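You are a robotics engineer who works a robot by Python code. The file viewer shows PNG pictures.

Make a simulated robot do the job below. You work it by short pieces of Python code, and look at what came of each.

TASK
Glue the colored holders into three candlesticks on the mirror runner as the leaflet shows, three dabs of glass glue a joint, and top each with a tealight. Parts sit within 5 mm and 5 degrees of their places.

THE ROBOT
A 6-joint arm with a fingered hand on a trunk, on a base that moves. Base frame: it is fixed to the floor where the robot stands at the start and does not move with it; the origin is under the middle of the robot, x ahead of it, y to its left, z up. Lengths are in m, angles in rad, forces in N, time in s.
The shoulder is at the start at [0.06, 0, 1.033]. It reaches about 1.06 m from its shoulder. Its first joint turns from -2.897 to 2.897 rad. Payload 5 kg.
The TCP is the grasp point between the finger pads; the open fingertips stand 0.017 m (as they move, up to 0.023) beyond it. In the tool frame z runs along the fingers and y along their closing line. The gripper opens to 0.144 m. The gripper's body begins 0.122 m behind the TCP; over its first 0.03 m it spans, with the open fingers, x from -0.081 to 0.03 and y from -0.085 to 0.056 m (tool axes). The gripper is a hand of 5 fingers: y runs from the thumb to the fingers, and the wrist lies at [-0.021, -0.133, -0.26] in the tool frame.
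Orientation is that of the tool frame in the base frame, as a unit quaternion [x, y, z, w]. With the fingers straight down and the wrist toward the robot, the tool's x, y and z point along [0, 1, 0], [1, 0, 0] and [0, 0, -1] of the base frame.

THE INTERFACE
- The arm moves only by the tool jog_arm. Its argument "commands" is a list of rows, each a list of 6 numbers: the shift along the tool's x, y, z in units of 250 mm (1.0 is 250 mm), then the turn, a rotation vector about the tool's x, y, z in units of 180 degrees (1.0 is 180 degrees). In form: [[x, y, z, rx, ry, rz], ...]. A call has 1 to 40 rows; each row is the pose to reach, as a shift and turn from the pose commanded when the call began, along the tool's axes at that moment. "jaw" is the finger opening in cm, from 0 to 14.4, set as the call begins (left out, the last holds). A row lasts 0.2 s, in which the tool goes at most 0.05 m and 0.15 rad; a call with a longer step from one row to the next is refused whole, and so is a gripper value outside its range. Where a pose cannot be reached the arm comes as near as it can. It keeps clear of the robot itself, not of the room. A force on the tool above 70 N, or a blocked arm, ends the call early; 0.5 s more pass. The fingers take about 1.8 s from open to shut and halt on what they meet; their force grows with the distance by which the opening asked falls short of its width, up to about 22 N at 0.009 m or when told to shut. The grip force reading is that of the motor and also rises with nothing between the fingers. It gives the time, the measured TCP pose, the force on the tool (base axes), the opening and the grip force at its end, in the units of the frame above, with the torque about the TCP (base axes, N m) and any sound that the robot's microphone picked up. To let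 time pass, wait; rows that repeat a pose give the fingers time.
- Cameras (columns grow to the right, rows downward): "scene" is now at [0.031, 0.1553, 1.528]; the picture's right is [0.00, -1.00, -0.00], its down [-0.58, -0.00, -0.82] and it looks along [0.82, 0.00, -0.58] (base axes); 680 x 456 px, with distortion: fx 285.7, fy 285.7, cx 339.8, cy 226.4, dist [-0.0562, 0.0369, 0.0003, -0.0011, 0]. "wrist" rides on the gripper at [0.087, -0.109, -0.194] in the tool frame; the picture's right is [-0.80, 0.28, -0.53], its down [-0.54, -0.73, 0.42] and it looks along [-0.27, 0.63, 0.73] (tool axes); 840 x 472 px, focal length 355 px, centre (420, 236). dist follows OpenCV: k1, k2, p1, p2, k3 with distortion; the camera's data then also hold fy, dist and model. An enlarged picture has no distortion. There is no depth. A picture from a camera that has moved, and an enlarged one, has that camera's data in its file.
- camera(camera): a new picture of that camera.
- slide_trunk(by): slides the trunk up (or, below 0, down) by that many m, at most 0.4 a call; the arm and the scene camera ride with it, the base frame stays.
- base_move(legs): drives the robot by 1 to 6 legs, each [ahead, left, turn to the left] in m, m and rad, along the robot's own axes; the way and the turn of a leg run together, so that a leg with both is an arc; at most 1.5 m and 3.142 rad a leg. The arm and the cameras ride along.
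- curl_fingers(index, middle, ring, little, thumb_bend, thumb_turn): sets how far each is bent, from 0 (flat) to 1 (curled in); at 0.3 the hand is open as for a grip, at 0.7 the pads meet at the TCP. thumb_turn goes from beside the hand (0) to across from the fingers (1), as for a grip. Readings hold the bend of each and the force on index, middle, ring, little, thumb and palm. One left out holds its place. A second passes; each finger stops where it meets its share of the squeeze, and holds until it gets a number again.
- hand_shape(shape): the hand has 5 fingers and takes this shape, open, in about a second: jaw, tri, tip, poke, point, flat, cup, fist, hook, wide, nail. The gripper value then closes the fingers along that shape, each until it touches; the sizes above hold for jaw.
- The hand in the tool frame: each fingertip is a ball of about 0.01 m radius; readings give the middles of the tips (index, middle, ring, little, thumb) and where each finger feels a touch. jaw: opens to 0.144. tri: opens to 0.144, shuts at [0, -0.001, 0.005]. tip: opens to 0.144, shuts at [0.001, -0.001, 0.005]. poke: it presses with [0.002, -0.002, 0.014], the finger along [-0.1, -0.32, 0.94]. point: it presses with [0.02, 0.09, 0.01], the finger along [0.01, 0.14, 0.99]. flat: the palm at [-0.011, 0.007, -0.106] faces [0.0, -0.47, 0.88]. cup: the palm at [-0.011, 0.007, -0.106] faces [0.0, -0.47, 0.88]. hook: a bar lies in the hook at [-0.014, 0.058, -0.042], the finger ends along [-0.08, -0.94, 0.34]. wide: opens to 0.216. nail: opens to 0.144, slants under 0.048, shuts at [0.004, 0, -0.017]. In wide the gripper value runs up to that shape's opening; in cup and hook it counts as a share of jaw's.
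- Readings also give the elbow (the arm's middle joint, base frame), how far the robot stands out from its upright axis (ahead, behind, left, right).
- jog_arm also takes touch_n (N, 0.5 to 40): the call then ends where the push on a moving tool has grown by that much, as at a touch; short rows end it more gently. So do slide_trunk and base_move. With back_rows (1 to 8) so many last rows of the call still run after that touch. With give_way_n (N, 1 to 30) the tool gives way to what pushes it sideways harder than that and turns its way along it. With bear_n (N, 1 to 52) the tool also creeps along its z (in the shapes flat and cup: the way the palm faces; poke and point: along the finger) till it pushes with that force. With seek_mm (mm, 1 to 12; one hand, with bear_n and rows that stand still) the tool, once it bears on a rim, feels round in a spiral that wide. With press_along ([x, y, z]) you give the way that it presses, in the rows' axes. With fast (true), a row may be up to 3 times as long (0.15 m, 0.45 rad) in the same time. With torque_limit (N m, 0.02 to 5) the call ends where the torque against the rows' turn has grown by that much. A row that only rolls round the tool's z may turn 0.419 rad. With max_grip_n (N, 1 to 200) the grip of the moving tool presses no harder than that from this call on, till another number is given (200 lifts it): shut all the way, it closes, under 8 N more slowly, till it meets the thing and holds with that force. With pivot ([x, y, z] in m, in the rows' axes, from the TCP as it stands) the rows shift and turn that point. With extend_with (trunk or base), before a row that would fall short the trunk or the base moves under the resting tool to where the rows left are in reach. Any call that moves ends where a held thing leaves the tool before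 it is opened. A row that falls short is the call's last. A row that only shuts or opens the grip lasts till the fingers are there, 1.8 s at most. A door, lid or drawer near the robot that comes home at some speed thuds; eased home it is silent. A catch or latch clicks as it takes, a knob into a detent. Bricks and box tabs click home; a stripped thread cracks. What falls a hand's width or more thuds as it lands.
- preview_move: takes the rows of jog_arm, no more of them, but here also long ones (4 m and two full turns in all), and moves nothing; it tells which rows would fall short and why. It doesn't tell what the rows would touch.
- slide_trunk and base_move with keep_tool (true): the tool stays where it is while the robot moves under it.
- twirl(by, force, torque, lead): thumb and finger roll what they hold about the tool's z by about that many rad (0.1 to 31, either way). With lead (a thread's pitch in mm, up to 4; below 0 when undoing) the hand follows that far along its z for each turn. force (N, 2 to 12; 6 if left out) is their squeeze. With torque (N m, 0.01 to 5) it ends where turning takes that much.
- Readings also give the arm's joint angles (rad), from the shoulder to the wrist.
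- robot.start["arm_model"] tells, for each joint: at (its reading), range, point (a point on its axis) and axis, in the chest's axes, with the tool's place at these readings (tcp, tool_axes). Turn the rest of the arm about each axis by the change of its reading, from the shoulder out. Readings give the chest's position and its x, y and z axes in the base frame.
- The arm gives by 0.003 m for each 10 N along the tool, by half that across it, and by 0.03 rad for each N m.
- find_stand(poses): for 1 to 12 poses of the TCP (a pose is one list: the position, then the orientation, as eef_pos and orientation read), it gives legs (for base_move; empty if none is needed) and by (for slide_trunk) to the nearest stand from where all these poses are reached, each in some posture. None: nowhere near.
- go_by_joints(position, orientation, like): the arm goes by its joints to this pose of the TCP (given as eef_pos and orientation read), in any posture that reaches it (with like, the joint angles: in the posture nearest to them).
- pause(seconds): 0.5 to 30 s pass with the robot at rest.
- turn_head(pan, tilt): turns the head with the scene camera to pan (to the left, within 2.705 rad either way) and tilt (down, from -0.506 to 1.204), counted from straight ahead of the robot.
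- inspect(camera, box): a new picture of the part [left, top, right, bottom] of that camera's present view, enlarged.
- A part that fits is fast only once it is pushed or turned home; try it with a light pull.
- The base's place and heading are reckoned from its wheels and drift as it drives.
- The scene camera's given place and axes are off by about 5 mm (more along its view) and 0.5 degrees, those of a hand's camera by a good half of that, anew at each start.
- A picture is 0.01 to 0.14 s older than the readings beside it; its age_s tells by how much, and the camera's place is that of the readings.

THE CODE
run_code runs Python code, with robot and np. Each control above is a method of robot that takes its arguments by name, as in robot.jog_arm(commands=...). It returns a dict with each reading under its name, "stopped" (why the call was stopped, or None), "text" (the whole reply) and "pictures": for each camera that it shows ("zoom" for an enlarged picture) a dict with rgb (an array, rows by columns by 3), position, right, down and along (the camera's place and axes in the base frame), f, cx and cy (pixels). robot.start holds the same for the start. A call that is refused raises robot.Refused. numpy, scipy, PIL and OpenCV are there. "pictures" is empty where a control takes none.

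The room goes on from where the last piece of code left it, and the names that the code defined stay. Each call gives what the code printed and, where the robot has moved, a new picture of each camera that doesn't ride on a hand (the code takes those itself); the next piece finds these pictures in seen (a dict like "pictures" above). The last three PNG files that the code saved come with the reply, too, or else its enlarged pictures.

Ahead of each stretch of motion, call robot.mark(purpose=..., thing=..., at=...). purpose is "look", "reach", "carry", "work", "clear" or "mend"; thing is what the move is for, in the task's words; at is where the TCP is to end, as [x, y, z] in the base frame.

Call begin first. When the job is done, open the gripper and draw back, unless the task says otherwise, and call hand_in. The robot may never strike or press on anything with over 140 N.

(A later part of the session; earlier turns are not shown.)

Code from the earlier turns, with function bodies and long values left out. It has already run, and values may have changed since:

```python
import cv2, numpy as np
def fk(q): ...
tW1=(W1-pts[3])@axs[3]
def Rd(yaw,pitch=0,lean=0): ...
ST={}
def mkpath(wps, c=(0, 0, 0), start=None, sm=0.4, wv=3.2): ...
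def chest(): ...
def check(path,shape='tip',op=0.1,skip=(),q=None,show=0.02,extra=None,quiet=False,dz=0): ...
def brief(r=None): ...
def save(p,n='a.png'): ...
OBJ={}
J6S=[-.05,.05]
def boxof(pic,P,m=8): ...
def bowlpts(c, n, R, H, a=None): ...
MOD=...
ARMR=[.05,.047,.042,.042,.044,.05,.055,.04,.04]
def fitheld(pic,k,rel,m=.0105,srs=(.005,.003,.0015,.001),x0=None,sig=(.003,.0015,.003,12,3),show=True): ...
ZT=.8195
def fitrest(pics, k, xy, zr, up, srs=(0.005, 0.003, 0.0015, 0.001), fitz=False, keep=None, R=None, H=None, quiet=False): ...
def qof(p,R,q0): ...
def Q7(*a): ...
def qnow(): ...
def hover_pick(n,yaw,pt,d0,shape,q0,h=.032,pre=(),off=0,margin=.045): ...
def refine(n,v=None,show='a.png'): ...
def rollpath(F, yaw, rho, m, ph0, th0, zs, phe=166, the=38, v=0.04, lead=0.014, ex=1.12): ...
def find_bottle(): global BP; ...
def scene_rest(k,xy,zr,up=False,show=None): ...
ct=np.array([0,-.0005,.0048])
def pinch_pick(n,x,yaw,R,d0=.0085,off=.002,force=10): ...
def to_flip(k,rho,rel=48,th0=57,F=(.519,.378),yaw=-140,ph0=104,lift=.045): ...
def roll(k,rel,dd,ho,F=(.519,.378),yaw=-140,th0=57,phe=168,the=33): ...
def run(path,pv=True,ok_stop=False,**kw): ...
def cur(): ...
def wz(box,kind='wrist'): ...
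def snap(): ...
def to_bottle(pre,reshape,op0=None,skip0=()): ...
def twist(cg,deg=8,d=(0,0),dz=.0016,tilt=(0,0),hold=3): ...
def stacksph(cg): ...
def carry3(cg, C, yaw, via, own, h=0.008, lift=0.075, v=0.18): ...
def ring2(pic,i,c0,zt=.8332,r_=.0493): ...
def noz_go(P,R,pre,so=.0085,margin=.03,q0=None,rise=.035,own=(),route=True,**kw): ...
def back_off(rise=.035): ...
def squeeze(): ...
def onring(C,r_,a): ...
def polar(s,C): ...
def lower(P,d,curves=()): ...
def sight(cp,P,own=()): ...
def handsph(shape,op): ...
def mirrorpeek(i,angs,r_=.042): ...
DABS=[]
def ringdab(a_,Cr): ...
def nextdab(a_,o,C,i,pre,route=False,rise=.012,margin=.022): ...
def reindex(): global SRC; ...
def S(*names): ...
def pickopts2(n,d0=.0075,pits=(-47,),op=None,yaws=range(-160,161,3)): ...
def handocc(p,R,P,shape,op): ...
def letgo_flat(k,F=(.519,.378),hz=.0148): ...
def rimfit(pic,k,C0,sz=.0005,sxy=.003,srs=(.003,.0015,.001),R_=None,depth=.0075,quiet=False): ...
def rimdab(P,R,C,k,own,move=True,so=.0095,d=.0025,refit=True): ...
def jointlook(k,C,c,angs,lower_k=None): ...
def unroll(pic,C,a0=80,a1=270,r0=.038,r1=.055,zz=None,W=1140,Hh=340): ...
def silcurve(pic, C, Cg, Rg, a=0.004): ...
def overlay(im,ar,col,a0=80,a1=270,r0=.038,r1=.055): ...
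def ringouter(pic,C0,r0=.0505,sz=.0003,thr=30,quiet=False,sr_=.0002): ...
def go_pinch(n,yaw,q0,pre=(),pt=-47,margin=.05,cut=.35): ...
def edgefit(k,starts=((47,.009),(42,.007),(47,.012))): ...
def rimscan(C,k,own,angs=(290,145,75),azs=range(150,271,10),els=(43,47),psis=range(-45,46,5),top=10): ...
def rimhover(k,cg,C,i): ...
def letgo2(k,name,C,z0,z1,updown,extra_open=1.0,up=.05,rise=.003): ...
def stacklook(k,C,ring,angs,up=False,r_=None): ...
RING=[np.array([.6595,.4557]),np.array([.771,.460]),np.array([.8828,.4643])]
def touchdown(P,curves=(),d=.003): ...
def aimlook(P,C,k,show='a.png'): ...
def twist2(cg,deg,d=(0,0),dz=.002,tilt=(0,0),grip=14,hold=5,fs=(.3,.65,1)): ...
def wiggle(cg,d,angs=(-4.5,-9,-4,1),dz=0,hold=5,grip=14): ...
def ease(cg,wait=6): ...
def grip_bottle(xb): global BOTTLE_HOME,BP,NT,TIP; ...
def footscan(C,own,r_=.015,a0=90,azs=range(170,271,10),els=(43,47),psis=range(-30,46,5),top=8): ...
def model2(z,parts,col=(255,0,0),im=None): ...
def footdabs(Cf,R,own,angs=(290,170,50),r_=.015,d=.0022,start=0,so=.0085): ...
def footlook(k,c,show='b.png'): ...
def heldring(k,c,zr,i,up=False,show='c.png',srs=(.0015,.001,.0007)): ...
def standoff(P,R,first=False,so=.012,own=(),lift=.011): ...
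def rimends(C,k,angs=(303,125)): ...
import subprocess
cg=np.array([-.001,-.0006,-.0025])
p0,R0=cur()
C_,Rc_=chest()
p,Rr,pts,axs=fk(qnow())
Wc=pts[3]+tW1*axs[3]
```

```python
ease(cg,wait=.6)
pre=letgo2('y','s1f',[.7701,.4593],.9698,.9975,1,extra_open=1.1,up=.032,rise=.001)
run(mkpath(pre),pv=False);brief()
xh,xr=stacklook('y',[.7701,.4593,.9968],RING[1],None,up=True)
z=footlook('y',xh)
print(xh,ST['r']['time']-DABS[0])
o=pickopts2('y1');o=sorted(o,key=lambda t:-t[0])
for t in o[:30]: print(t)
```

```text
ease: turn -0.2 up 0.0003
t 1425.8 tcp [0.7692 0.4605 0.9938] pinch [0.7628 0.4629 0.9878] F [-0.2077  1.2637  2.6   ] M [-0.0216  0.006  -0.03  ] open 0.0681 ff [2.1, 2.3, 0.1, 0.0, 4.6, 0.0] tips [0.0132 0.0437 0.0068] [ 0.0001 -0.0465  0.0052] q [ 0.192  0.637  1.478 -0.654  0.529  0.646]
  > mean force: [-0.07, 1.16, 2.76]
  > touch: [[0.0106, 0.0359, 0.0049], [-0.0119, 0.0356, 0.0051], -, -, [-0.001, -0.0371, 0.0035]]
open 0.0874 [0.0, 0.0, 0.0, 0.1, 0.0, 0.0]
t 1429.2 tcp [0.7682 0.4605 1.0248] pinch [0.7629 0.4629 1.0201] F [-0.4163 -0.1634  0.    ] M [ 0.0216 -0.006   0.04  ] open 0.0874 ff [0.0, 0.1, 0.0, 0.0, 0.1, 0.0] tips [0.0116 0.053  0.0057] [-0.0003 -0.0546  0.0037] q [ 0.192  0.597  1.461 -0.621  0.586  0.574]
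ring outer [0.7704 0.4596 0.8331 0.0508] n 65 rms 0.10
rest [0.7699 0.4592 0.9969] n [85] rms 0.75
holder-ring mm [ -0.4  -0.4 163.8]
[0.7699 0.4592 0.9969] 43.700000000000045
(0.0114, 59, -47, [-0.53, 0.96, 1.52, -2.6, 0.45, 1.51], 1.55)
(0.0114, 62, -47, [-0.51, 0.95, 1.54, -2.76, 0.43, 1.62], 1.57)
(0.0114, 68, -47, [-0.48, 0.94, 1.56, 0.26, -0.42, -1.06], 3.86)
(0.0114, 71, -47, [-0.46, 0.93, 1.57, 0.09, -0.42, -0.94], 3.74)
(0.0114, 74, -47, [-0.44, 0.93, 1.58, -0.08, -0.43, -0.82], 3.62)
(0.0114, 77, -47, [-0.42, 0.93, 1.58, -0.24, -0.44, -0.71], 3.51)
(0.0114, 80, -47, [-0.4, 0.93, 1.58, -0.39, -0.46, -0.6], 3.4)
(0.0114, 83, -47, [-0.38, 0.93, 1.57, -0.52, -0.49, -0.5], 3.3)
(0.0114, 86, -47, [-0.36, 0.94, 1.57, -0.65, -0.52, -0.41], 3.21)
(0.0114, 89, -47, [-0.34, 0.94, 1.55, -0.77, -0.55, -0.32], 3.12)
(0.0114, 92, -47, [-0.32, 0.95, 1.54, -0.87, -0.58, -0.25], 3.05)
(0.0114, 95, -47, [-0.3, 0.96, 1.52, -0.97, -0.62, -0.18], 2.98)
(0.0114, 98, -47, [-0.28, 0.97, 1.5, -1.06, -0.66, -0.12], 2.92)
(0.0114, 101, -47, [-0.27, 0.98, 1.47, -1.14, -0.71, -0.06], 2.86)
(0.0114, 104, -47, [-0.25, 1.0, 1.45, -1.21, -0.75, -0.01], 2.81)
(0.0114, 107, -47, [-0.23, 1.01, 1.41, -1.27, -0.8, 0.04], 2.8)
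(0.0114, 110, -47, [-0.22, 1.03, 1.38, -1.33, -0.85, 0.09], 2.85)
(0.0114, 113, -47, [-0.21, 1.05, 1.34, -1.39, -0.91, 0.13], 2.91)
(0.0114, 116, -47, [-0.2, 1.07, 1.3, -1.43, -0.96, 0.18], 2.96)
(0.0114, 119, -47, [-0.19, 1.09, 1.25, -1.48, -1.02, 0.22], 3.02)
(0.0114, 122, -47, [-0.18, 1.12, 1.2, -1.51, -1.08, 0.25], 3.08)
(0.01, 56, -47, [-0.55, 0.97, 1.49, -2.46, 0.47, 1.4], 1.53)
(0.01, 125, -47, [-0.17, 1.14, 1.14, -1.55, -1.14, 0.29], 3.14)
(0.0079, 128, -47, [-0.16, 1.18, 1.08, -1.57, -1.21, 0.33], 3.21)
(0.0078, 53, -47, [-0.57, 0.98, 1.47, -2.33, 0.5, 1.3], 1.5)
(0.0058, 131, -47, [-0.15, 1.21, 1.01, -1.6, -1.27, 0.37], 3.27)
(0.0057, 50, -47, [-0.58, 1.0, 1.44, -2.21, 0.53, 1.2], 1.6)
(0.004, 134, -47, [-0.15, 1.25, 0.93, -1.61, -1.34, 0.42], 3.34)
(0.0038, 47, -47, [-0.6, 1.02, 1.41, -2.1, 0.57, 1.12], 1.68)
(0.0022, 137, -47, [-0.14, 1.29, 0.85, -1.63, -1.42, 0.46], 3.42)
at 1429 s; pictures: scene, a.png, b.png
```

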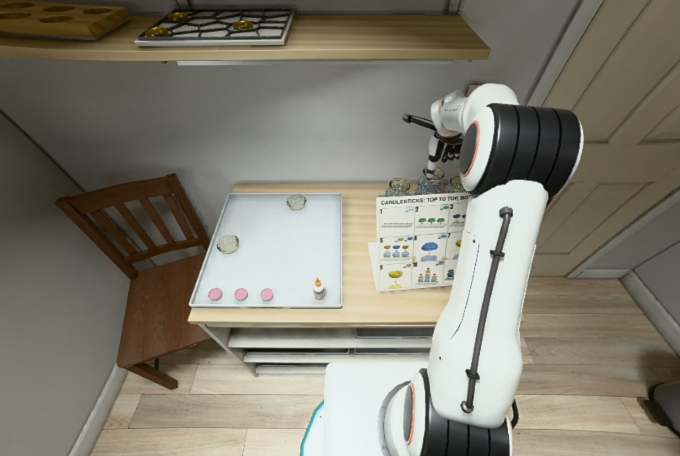

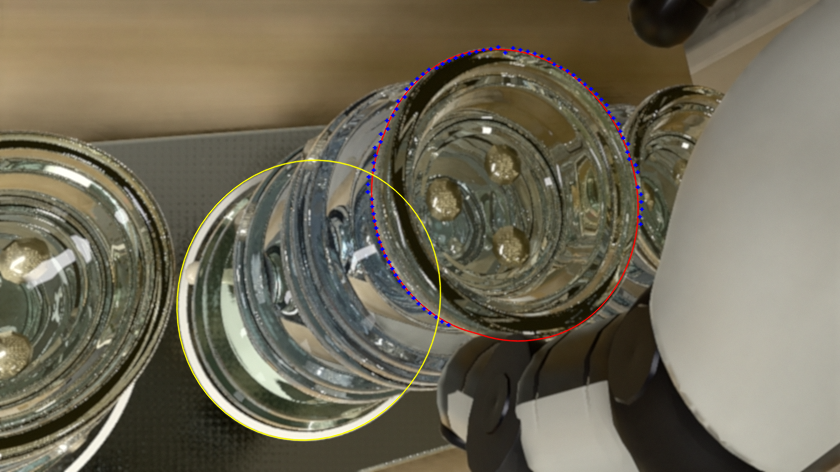

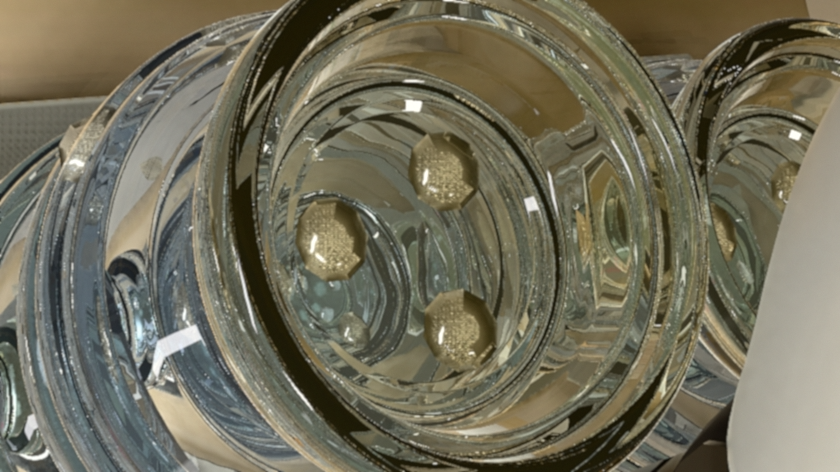

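```python
o=pickopts2('y3');o=sorted([t for t in o if t[3][4]>.35],key=lambda t:-t[0])
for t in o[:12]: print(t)
cpin=np.array([0,-.001,.005])
for k in 'by':
    fw=rollpath((.519,.378),-140,MOD['R'][k]-.004+.002,.002,46+57,57,ZT-.001,lead=.008,phe=168,the=33)
    pa=[(P-R_@cpin,R_) for P,R_,*_ in fw]
    q=qof(pa[0][0],pa[0][1],Q7(-.45,1.3,.9,-1.6,2,2.8))
    check(pa,'tip',2*MOD['R'][k]-.004,q=q,show=.02)
S('check','split','settle')
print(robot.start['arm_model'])
```

```text
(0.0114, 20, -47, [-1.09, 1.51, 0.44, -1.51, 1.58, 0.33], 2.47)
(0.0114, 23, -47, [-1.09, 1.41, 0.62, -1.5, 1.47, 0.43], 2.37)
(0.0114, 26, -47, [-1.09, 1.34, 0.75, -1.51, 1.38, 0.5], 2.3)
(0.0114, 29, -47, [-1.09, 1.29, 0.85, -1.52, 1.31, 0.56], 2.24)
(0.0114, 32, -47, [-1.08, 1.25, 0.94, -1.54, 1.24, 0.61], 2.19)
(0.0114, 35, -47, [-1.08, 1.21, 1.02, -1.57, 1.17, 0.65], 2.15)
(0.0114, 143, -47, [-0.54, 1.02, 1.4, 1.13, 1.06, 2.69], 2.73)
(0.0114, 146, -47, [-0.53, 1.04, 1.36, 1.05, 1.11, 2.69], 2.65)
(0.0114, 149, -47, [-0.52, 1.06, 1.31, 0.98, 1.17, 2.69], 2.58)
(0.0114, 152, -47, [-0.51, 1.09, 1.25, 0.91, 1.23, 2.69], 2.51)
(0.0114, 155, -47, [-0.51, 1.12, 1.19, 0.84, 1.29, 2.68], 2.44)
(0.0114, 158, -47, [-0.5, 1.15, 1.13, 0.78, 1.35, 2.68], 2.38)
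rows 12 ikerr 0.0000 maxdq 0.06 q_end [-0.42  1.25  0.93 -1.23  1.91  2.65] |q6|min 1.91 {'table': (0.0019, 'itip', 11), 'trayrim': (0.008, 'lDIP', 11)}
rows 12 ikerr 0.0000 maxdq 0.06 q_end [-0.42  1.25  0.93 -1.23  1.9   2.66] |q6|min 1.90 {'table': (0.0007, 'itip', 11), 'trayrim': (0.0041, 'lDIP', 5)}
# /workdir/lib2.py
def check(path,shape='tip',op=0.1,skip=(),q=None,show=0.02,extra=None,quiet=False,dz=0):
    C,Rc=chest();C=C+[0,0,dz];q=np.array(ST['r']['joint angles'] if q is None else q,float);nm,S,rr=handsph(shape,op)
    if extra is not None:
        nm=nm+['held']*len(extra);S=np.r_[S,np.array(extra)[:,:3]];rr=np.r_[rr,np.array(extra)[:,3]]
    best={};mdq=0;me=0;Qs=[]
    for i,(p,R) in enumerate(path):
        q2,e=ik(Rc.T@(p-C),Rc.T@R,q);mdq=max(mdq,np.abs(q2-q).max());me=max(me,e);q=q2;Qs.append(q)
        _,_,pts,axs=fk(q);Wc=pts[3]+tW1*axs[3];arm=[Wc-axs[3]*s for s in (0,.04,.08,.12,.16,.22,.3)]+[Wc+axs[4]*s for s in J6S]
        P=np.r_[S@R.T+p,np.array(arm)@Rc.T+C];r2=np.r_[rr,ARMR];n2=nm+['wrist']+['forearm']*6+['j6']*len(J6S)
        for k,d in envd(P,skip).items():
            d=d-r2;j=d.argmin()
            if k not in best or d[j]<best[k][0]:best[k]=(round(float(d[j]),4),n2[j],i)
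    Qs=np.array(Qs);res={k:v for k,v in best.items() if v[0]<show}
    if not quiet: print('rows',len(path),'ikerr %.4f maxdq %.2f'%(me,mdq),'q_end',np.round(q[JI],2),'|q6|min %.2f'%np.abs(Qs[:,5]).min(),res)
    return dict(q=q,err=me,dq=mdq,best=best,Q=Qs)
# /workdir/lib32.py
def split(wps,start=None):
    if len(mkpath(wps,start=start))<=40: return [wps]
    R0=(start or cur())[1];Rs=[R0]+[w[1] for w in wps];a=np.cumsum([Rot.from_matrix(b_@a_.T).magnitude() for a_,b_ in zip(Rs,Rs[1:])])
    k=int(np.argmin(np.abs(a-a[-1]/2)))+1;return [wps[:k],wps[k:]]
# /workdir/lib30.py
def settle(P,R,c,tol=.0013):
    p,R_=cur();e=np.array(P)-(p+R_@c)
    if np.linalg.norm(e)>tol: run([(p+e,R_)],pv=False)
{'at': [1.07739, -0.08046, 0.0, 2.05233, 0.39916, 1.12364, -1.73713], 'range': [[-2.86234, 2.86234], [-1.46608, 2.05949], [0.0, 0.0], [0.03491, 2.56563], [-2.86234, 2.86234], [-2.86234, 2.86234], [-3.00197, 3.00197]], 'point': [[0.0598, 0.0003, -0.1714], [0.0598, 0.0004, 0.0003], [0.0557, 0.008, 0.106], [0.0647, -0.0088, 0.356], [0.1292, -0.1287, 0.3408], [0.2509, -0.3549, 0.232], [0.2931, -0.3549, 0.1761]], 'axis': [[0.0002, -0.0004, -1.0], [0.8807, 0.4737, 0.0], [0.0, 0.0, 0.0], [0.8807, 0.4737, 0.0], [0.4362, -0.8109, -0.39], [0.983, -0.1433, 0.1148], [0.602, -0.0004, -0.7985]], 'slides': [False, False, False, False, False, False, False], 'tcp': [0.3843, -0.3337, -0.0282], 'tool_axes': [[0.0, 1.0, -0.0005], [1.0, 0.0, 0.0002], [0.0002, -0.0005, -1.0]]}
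at 1429 s; pictures: none, as the robot has not moved
```

```python
for F in ((.519,.378),(.523,.378),(.526,.378),(.526,.385),(.530,.385)):
    k='y';fw=rollpath(F,-140,MOD['R'][k]-.004+.002,.002,46+57,57,ZT-.001,lead=.008,phe=168,the=33)
    pa=[(P-R_@cpin,R_) for P,R_,*_ in fw]
    q=qof(pa[0][0],pa[0][1],Q7(-.45,1.3,.9,-1.6,2,2.8));print(F)
    check(pa,'tip',2*MOD['R'][k]-.004,q=q,show=.035)
    check(pa[-1:],'tip',2*MOD['R'][k]+.012,q=q,show=.035)
    Rp=Rd(-40,0,-.5);Gp=np.r_[F[0]+.002,F[1]+.001,ZT+.0137]
    check([(Gp-Rp@ct,Rp)],'tri',.0868,q=Q7(-.3,.8,1.5,-1.1,1.2,1.2),show=.035)
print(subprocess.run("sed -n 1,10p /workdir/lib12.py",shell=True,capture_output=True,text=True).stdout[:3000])
```

```text
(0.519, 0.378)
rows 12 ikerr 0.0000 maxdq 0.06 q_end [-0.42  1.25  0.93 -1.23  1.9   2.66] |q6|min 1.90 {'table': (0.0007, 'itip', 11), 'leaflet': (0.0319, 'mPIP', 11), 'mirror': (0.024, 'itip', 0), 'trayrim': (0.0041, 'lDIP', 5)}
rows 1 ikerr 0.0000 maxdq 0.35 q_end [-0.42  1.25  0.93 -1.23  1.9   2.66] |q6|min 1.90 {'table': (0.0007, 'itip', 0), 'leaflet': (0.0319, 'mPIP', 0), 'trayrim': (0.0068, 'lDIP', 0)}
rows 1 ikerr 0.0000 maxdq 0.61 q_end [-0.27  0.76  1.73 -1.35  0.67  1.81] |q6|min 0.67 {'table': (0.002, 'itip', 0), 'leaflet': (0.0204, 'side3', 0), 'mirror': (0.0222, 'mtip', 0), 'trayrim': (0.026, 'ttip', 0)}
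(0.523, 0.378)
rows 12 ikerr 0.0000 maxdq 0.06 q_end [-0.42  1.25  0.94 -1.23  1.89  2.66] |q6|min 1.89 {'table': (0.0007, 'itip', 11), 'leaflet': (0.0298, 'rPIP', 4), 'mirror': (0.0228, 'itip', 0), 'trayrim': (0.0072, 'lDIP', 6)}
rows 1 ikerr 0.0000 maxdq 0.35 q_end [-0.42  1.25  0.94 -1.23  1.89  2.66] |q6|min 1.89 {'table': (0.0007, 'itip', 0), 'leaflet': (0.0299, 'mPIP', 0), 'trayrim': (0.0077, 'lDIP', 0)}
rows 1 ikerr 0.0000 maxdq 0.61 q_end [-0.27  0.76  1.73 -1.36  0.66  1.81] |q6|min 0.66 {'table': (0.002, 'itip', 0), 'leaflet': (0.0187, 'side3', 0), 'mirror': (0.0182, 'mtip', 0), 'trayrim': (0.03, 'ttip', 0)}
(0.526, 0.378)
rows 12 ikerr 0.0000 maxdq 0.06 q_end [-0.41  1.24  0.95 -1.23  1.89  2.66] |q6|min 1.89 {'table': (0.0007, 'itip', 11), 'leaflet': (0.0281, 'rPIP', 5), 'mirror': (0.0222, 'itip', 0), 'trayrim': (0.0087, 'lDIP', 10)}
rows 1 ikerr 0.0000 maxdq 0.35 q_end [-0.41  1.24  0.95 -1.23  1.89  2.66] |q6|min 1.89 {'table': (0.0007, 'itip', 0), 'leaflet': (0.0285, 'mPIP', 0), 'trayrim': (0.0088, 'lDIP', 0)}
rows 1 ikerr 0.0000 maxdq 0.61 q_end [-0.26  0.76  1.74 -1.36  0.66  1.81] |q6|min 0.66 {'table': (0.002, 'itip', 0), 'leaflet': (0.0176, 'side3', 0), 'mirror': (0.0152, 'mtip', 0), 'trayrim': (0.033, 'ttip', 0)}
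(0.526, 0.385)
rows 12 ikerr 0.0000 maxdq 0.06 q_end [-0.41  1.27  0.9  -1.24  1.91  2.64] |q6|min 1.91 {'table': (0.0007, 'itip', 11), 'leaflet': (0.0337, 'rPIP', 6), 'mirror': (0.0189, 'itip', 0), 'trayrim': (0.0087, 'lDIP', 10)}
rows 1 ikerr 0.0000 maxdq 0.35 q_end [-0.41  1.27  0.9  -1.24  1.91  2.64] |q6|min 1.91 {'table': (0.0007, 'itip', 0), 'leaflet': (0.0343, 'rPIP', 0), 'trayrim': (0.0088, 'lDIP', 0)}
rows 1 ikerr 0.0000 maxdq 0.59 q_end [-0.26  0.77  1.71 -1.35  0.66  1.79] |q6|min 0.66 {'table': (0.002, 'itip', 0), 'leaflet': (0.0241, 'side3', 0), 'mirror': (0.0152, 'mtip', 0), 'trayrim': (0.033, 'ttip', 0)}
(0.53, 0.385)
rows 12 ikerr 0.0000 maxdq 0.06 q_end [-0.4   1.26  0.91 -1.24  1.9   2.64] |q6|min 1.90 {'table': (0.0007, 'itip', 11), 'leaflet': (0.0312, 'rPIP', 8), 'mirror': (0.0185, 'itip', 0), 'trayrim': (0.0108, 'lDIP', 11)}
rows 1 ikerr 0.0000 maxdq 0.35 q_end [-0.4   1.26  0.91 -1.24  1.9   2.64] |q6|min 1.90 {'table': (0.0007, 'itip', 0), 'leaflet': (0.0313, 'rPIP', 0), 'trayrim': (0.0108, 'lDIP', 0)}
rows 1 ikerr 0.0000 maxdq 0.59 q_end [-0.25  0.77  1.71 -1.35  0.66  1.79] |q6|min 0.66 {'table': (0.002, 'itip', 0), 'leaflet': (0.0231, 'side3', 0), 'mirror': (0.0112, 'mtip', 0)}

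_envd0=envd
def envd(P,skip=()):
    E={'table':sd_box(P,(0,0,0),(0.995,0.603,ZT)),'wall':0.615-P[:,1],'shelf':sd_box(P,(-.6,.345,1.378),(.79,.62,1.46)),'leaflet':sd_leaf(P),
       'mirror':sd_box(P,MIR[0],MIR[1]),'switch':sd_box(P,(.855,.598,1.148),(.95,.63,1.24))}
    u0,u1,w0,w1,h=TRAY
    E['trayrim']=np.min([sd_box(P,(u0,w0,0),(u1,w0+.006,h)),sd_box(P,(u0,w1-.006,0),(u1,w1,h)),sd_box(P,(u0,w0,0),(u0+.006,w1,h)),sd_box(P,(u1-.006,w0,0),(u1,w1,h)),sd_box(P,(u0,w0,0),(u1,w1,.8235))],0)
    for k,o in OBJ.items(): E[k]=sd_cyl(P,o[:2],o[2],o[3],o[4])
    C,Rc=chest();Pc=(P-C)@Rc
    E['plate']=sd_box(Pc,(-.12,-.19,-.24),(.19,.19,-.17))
at 1429 s; pictures: none, as the robot has not moved
```

```python
FY=(.524,.381);yaw=57;q0=Q7(-.55,.97,1.5,-2.5,.46,1.43)
p0,R0=cur()
pre=[(p0+[-.03,-.012,.002],R0,.12)]
pa,G,Rg,c_,op=hover_pick('y1',yaw,-47,.006,'tip',q0,pre=pre,margin=.045)
m=max(3,int(len(pa)*.5))
o=check(pa[:m],'tri',.087,show=.04);o2=check(pa[m:],'tip',op,q=o['q'],show=.04);check(pa[m:m+4],'tip',.144,q=o['q'],show=.06)
print(np.round([p for p,_ in pa][::2],3))
```

```text
rows 9 ikerr 0.0000 maxdq 0.12 q_end [-0.18  0.58  1.67 -1.32  0.32  0.87] |q6|min 0.32 {'shelf': (0.0261, 'j6', 0), 's1e': (0.0398, 'mtip', 2), 's1f': (0.0128, 'mtip', 2)}
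rows 10 ikerr 0.0000 maxdq 0.16 q_end [-0.55  0.9   1.52 -2.42  0.43  1.36] |q6|min 0.30 {'trayrim': (0.033, 'itip', 9), 'y1': (0.0194, 'ttip', 9)}
rows 4 ikerr 0.0000 maxdq 0.16 q_end [-0.39  0.7   1.62 -1.91  0.32  1.1 ] |q6|min 0.30 {'wall': (0.0592, 'itip', 0)}
[[0.763 0.458 1.026]
 [0.721 0.452 1.025]
 [0.663 0.461 1.016]
 [0.6   0.466 1.005]
 [0.535 0.468 0.99 ]
 [0.467 0.469 0.972]
 [0.389 0.47  0.952]
 [0.302 0.466 0.933]
 [0.272 0.463 0.901]
 [0.272 0.463 0.883]]
at 1429 s; pictures: none, as the robot has not moved
```

```python
G,Rg=go_pinch('y1',yaw,q0,pre=pre,margin=.045,cut=.5)
x=refine('y1');print(x,G)
```

```text
rows 8 ikerr 0.0000 maxdq 0.12 q_end [-0.18  0.58  1.67 -1.32  0.32  0.87] |q6|min 0.32 {'s1f': (0.0128, 'mtip', 1)}
rows 10 ikerr 0.0000 maxdq 0.16 q_end [-0.55  0.9   1.52 -2.42  0.43  1.36] |q6|min 0.30 {'y1': (0.0194, 'ttip', 9)}
t 1435.7 tcp [0.2735 0.4631 0.8843] pinch [0.2762 0.4653 0.8806] F [ 0.498  -0.0448 -0.6   ] M [ 0.0015 -0.0282 -0.03  ] open 0.0873 ff [0.1, 0.0, 0.0, 0.0, 0.1, 0.0] tips [-0.0002  0.0522  0.0057] [ 0.0011 -0.0543  0.0041] q [-0.543  0.897  1.529 -2.428  0.429  1.368]
rest [0.2789 0.4642 0.8556] n [118] rms 0.48
shift mm [ 4.1 -1.3  1.9]
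[0.2789 0.4642 0.8556] [0.2748 0.4655 0.8478]
at 1436 s; pictures: scene, a.png
```

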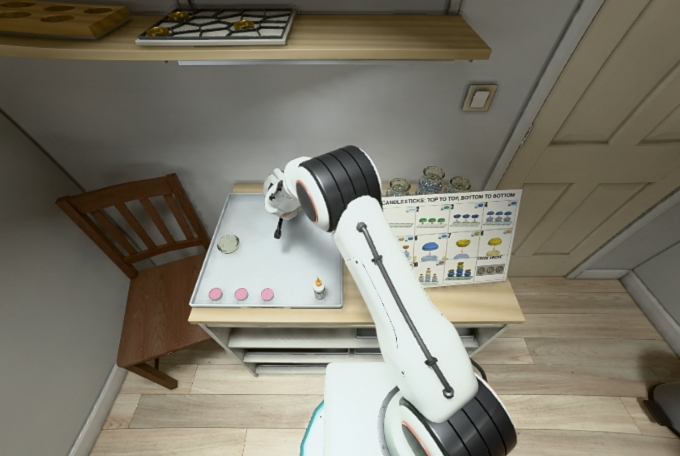

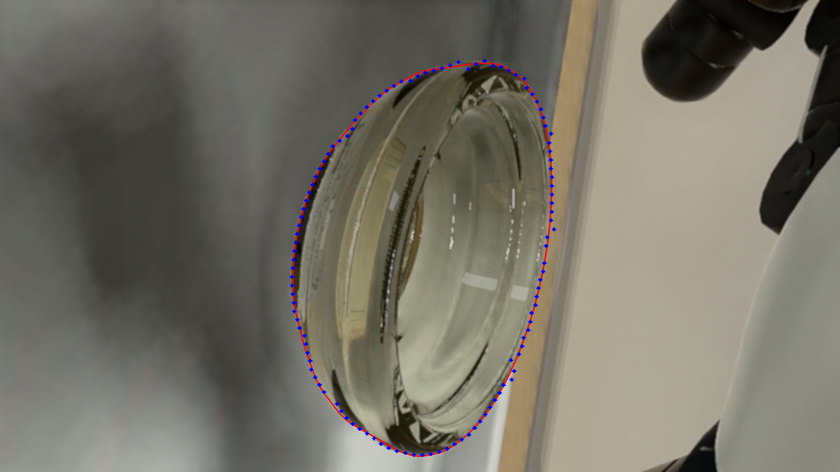

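```python
Gp=pinch_pick('y1',x-[.0006,.0003,.0],yaw,Rg,d0=.0072)
v=snap();zh=wz([330,230,480,400]);save(zh['rgb'],'a.png')
xh_,im=fitheld(zh,'y',47,m=.008,sig=(.003,.001,.003,6,2),srs=(.002,.0015,.001));save(im,'b.png')
```

```text
rows 5 ikerr 0.0000 maxdq 0.04 q_end [-0.54  0.95  1.52 -2.51  0.46  1.44] |q6|min 0.43 {}
t 1439.0 tcp [0.2755 0.461  0.8526] pinch [0.2777 0.4643 0.8486] F [-1.5683  0.2012 -0.1   ] M [0.006  0.0216 0.01  ] open 0.0671 ff [9.5, 0.0, 0.0, 0.0, 9.5, 0.1] tips [0.0006 0.045  0.0061] [-0.0003 -0.0451  0.0052] q [-0.538  0.955  1.52  -2.539  0.463  1.461]
  > mean force: [-0.21, -0.01, -0.09]
  > touch: [[-0.0007, 0.0367, 0.0048], -, -, -, [-0.0001, -0.0364, 0.0043]]
aimed [0.2772 0.4623 0.8484]
held: off pinch mm [ 1.3293 -0.7239  1.2509] rel 46.8 side 0.2 rim centre [0.2795 0.4642 0.855 ] mouth [-0.002  -0.0017  1.    ] n 74 rms 0.36
at 1439 s; pictures: scene, a.png, b.png
```

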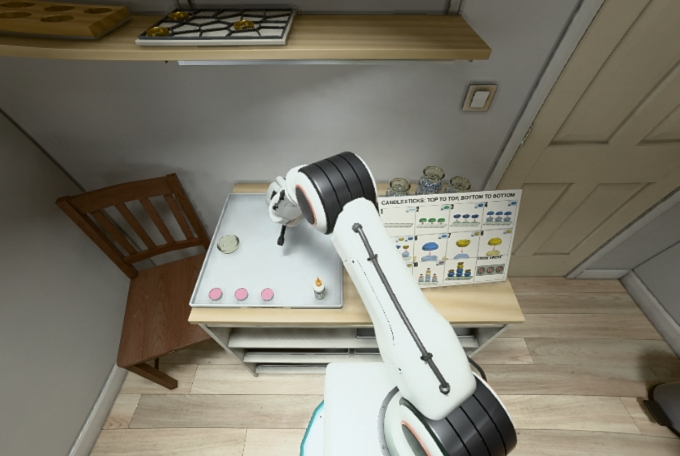

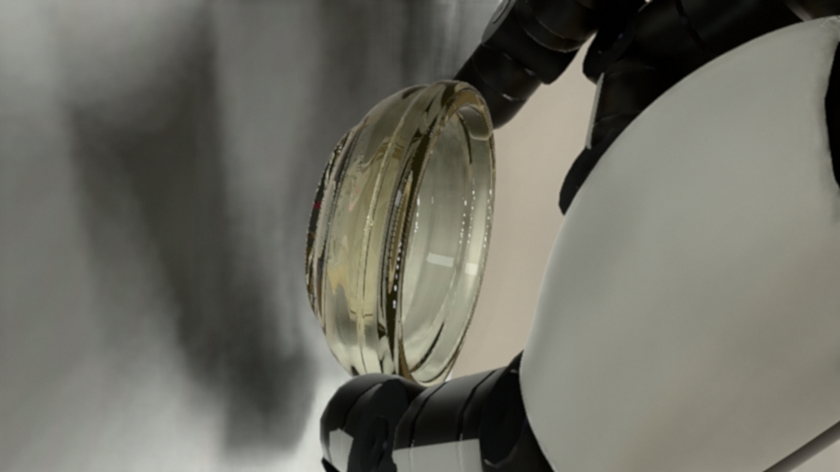

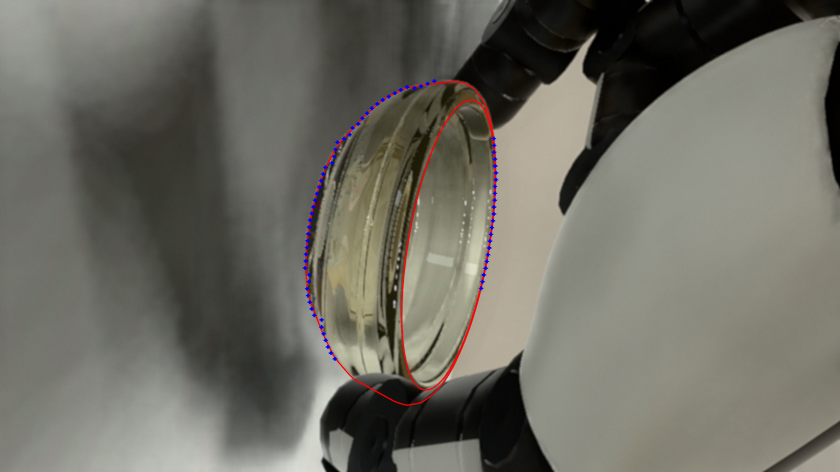

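```python
OBJ.pop('y1',None)
to_flip('y',MOD['R']['y']-.002,F=FY);brief()
snap();E_=edgefit('y',((46,.009),(46,.007),(46,.011)));print(E_)
```

```text
rows 26 ikerr 0.0000 maxdq 0.15 q_end [-0.44  1.25  0.94 -1.53  1.98  2.81] |q6|min 0.45 {}
rows 31 ikerr 0.0000 maxdq 0.07 q_end [-0.45  1.34  0.89 -1.59  2.01  2.9 ] |q6|min 0.43 {}
t 1445.8 tcp [0.5536 0.4052 0.8705] pinch [0.5563 0.4086 0.8676] F [ 0.1781 -0.6988 -0.7   ] M [-0.0297  0.0268 -0.04  ] open 0.0666 ff [10.0, 0.1, 0.0, 0.0, 9.8, 0.0] tips [0.     0.0441 0.0061] [-0.0003 -0.0459  0.0042] q [-0.454  1.337  0.895 -1.588  2.011  2.902]
  > touch: [[-0.0001, 0.0365, 0.0056], -, -, -, [-0.0009, -0.0376, 0.0045]]
held: off pinch mm [ 2.0093 -0.244   2.5661] rel 44.7 side 0.5 rim centre [0.5518 0.4051 0.8656] mouth [-0.7442 -0.6354 -0.2059] n 73 rms 0.45
   depth 0.0058 hinge 0.0004
held: off pinch mm [ 0.5387 -0.0992  1.5059] rel 44.6 side 0.4 rim centre [0.5521 0.4051 0.8654] mouth [-0.7453 -0.6347 -0.2041] n 73 rms 0.50
   depth 0.0055 hinge 0.0007
held: off pinch mm [2.9986 0.04   2.4362] rel 47.1 side 1.0 rim centre [0.5509 0.4039 0.8657] mouth [-0.7304 -0.6369 -0.2466] n 64 rms 0.45
   depth 0.0071 hinge -0.0003
[(np.float64(44.716839506420996), np.float64(0.005762795474470523), np.float64(0.00037779233068391537)), (np.float64(44.6123998588761), np.float64(0.005549655839705947), np.float64(0.0006740618365332402)), (np.float64(47.114175462826054), np.float64(0.007144941458127489), np.float64(-0.00025563749692597885))]
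at 1446 s; pictures: scene, a.png
```

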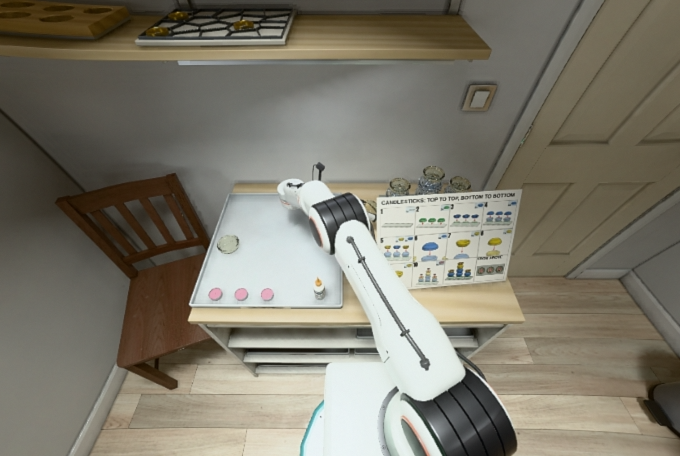

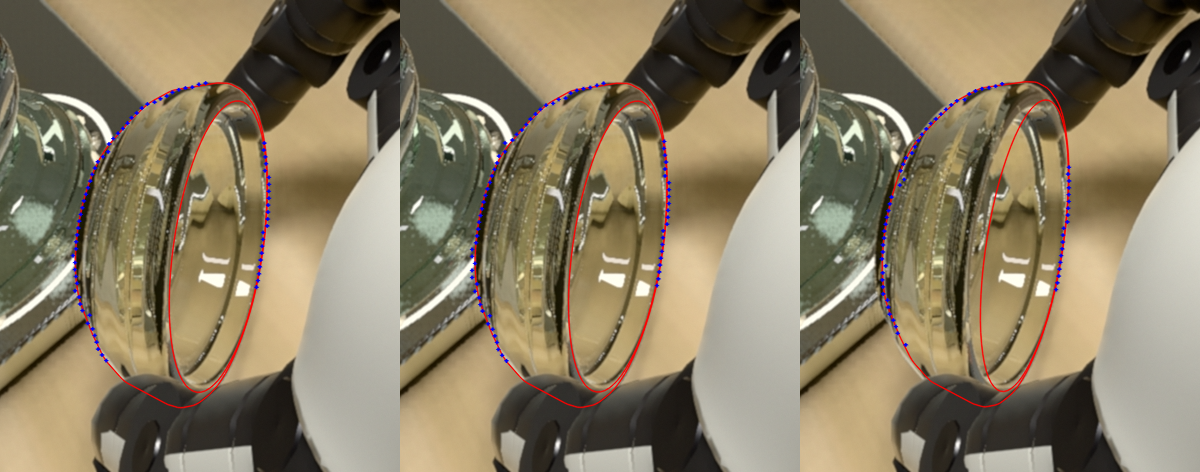

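```python
cw,nw=roll('y',*E_[0],F=FY);print(cw,nw,np.degrees(np.arccos(-nw[2])))
```

```text
rows 10 ikerr 0.0000 maxdq 0.08 q_end [-0.41  1.25  0.92 -1.24  1.9   2.65] |q6|min 1.90 {'table': (0.0013, 'itip', 9), 'trayrim': (0.0075, 'lDIP', 5)}
t 1448.8 tcp [0.5223 0.3788 0.8382] pinch [0.5243 0.3824 0.8339] F [-0.5797  0.2529  2.7   ] M [ 0.1182  0.0416 -0.04  ] open 0.0602 ff [9.2, 0.0, 0.0, 0.0, 11.0, 0.0] tips [0.0007 0.0407 0.0063] [ 0.0011 -0.0436  0.0051] q [-0.412  1.248  0.925 -1.23   1.899  2.651]
  > touch: [[0.0014, 0.0369, 0.0065], -, -, -, [-0.0013, -0.0392, 0.0071]]
held: off pinch mm [ 1.7453  0.1647 -5.8305] rel 133.4 side 0.6 rim centre [0.5208 0.3799 0.8308] mouth [-0.1795 -0.1559 -0.9713] n 46 rms 0.43
[0.5208 0.3799 0.8308] [-0.1795 -0.1559 -0.9713] 13.754010291381393
at 1449 s; pictures: scene, a.png
```

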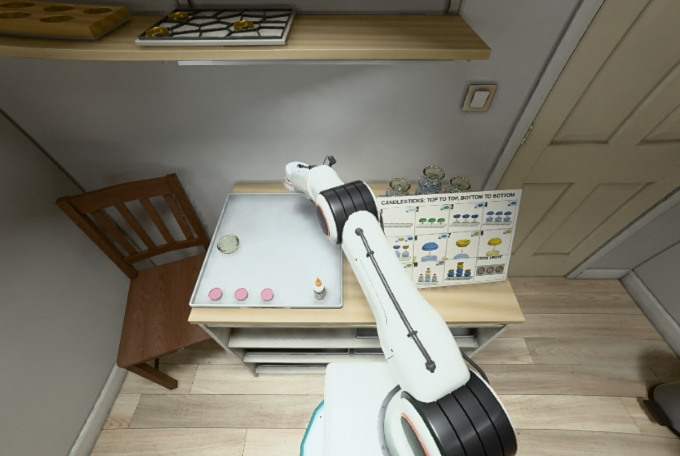

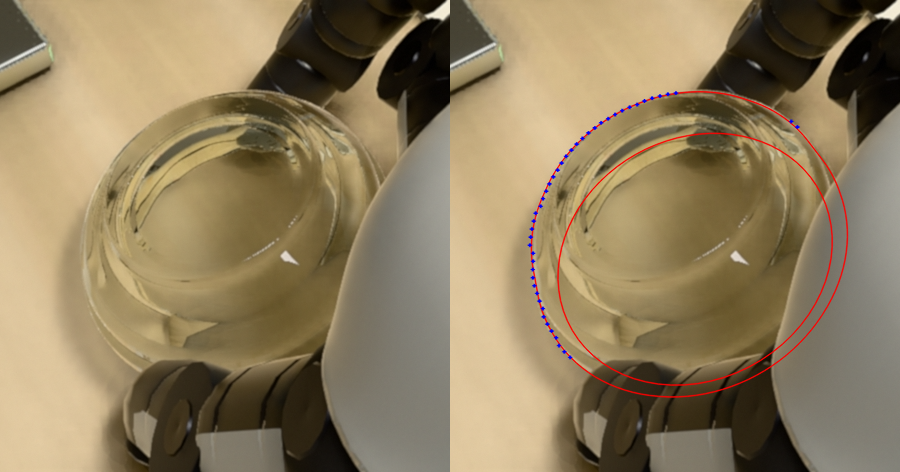

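```python
up=letgo_flat('y',F=FY,hz=.0145)
v=snap();C0=np.r_[FY[0]+.001,FY[1],ZT]
z=wz(boxof(v,bowlpts(C0,[0,0,-1],MOD['R']['y'],.027),14));x,im=fitrest([z],'y',C0[:2],ZT,False,srs=(.005,.003,.0015));save(im[0],'a.png');print(x)
```

```text
t 1450.9 tcp [0.5226 0.3787 0.8378] pinch [0.5248 0.3806 0.8339] F [0.9886 0.0517 1.9   ] M [-0.0357  0.0052  0.04  ] open 0.0705 ff [1.3, 0.1, 0.0, 0.1, 1.0, 0.1] tips [-0.0003  0.0455  0.0054] [ 0.0009 -0.0456  0.0043] q [-0.412  1.248  0.925 -1.232  1.899  2.649]
  > mean force: [0.06, -0.09, 1.92]
  > touch: [[-0.0058, 0.0461, 0.0142], -, -, -, [-0.0063, -0.0461, 0.0137]]
rest [0.5231 0.3808 0.8195] n [49] rms 0.64
[0.5231 0.3808 0.8195]
at 1451 s; pictures: scene, a.png
```

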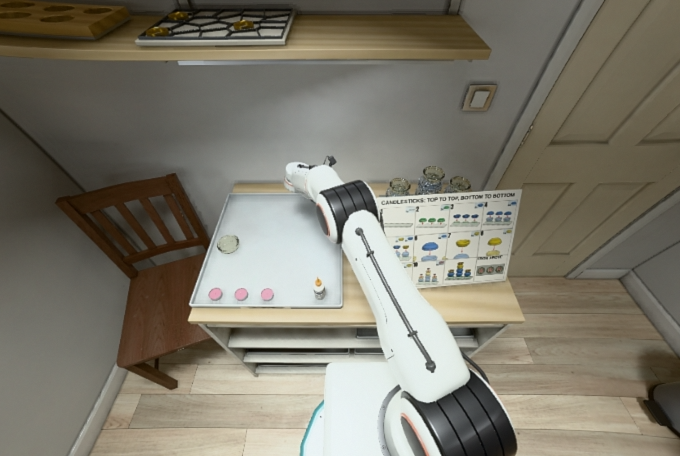

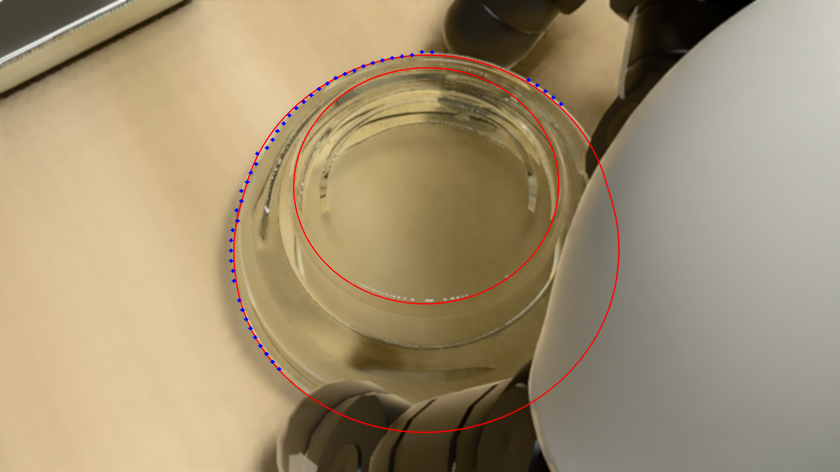

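```python
OBJ['gp']=[x[0],x[1],MOD['R']['y'],ZT,ZT+.027,-1];xpark=x.copy()
to_bottle([up],True,op0=.088,skip0=('gp',));brief()
GP=scene_rest('y',xpark,ZT,show='b.png');print(GP)
xb,im=find_bottle();save(im,'a.png')
```

```text
rows 28 ikerr 0.0000 maxdq 0.13 q_end [-0.95  0.67  1.59 -0.95  1.58 -0.12] |q6|min 1.38 {}
rows 25 ikerr 0.0000 maxdq 0.13 q_end [-1.39  0.86  2.1  -1.37  1.68 -2.45] |q6|min 1.58 {}
t 1464.2 tcp [0.3735 0.0262 0.9034] pinch [0.3736 0.0331 0.9073] F [ 0.3568 -0.0522 -0.8   ] M [0.0141 0.0007 0.01  ] open 0.0643 ff [0.0, 0.1, 0.0, 0.0, 0.0, 0.0] tips [0.0118 0.0421 0.006 ] [ 0.0004 -0.0441  0.0039] q [-1.386  0.853  2.103 -1.374  1.67  -2.452]
rest [0.5238 0.379  0.8195] n [120] rms 0.73
[0.5238 0.379  0.8195]
bottle [0.3821 0.0873 0.9375] shift mm [0.6 0.8] 80
at 1464 s; pictures: scene, b.png, a.png
```

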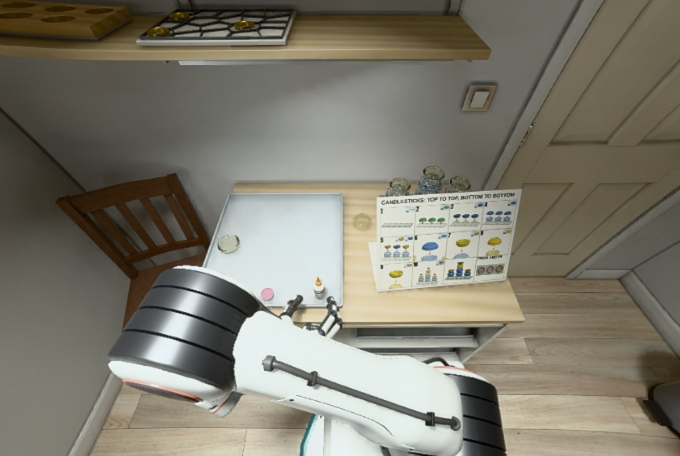

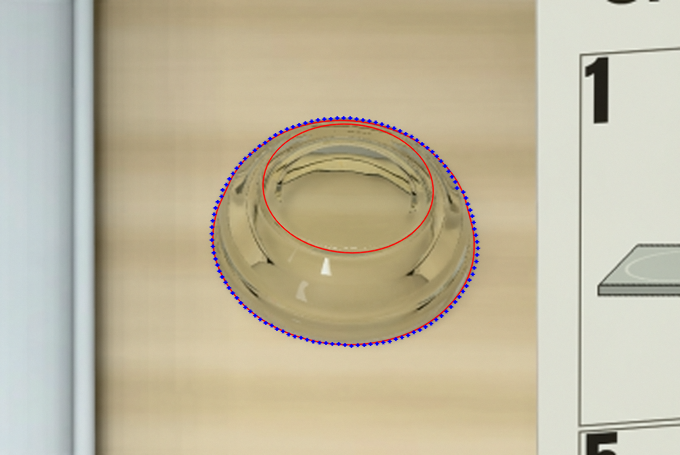

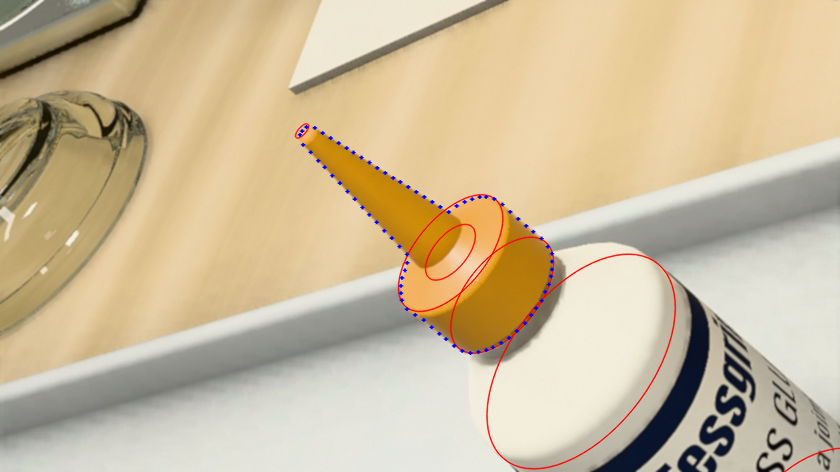

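```python
im=grip_bottle(xb);save(im,'a.png')
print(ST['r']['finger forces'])
S('rimscan','rimdab','rimfit','rimends','aimlook','lower','onring','seedab','tipzoom','renoz')
```

```text
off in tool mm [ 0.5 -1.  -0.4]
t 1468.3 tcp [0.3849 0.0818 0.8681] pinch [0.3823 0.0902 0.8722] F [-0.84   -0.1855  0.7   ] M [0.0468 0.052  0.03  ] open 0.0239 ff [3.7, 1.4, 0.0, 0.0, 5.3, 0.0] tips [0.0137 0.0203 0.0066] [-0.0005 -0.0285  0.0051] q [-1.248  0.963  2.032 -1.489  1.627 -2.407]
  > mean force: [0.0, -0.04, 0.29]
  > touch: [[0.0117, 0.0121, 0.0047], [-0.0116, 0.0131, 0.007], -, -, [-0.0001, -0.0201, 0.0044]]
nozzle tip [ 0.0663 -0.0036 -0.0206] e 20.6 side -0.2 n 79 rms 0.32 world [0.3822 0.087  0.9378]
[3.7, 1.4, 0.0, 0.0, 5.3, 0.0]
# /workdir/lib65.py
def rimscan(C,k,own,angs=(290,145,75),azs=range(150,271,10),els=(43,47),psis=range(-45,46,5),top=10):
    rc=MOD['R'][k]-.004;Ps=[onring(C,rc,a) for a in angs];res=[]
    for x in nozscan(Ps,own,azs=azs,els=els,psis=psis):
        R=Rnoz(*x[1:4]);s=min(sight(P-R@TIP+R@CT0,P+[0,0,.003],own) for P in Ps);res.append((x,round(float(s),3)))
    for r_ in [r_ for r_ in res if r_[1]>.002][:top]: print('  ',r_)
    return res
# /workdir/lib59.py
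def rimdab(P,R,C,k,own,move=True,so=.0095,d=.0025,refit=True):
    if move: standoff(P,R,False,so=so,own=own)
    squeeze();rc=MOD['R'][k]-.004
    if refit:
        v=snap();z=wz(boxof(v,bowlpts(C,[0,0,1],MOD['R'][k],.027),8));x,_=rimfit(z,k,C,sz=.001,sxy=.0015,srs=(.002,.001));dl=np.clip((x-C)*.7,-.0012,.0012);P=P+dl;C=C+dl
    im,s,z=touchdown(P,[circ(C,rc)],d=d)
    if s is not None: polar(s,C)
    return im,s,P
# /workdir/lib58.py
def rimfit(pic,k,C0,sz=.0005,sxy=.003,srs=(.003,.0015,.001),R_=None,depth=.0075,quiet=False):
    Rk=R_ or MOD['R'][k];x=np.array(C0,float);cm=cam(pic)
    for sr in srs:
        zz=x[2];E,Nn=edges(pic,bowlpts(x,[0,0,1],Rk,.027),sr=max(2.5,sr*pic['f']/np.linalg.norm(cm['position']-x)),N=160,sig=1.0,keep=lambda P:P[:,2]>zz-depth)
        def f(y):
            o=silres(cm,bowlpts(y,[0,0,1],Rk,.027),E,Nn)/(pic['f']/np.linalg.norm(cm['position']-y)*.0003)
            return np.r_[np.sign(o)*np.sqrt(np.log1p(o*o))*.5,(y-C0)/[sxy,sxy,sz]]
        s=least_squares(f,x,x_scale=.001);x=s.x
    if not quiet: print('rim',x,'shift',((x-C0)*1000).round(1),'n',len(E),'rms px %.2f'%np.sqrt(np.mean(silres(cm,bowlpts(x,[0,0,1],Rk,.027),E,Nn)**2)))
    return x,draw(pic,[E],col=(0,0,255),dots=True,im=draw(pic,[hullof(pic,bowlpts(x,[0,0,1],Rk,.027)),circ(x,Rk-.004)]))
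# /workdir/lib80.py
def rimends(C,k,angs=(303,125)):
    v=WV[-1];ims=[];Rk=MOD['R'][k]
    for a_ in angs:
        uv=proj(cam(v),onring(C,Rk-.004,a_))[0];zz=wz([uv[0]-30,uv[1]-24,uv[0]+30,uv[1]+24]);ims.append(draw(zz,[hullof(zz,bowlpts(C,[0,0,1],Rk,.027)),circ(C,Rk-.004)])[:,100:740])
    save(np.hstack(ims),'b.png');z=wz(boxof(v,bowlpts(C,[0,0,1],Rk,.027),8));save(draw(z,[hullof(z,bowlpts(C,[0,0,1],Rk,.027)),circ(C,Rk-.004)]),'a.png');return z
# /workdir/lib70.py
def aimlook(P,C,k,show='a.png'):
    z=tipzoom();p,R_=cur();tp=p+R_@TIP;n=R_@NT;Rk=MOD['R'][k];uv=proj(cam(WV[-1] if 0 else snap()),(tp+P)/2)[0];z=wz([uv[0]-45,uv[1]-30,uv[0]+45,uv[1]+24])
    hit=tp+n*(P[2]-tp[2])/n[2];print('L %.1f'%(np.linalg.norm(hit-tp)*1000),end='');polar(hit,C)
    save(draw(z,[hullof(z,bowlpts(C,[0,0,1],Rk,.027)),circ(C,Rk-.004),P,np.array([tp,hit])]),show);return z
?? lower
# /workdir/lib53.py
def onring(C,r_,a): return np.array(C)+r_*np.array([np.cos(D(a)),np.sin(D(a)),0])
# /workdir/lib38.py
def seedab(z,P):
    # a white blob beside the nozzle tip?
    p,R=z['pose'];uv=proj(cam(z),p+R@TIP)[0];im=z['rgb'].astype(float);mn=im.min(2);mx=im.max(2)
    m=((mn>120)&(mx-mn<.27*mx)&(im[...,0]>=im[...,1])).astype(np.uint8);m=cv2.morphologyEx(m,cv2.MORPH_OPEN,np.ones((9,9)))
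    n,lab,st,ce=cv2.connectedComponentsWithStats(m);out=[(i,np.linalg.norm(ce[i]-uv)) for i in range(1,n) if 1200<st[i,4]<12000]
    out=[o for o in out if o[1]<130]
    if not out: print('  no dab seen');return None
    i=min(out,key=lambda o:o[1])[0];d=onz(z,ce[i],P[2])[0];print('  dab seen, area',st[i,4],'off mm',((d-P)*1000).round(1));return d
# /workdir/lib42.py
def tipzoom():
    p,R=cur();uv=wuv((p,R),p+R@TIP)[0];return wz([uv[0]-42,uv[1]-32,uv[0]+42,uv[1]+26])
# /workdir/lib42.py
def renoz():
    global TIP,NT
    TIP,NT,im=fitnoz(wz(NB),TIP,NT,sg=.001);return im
at 1468 s; pictures: scene, a.png
```

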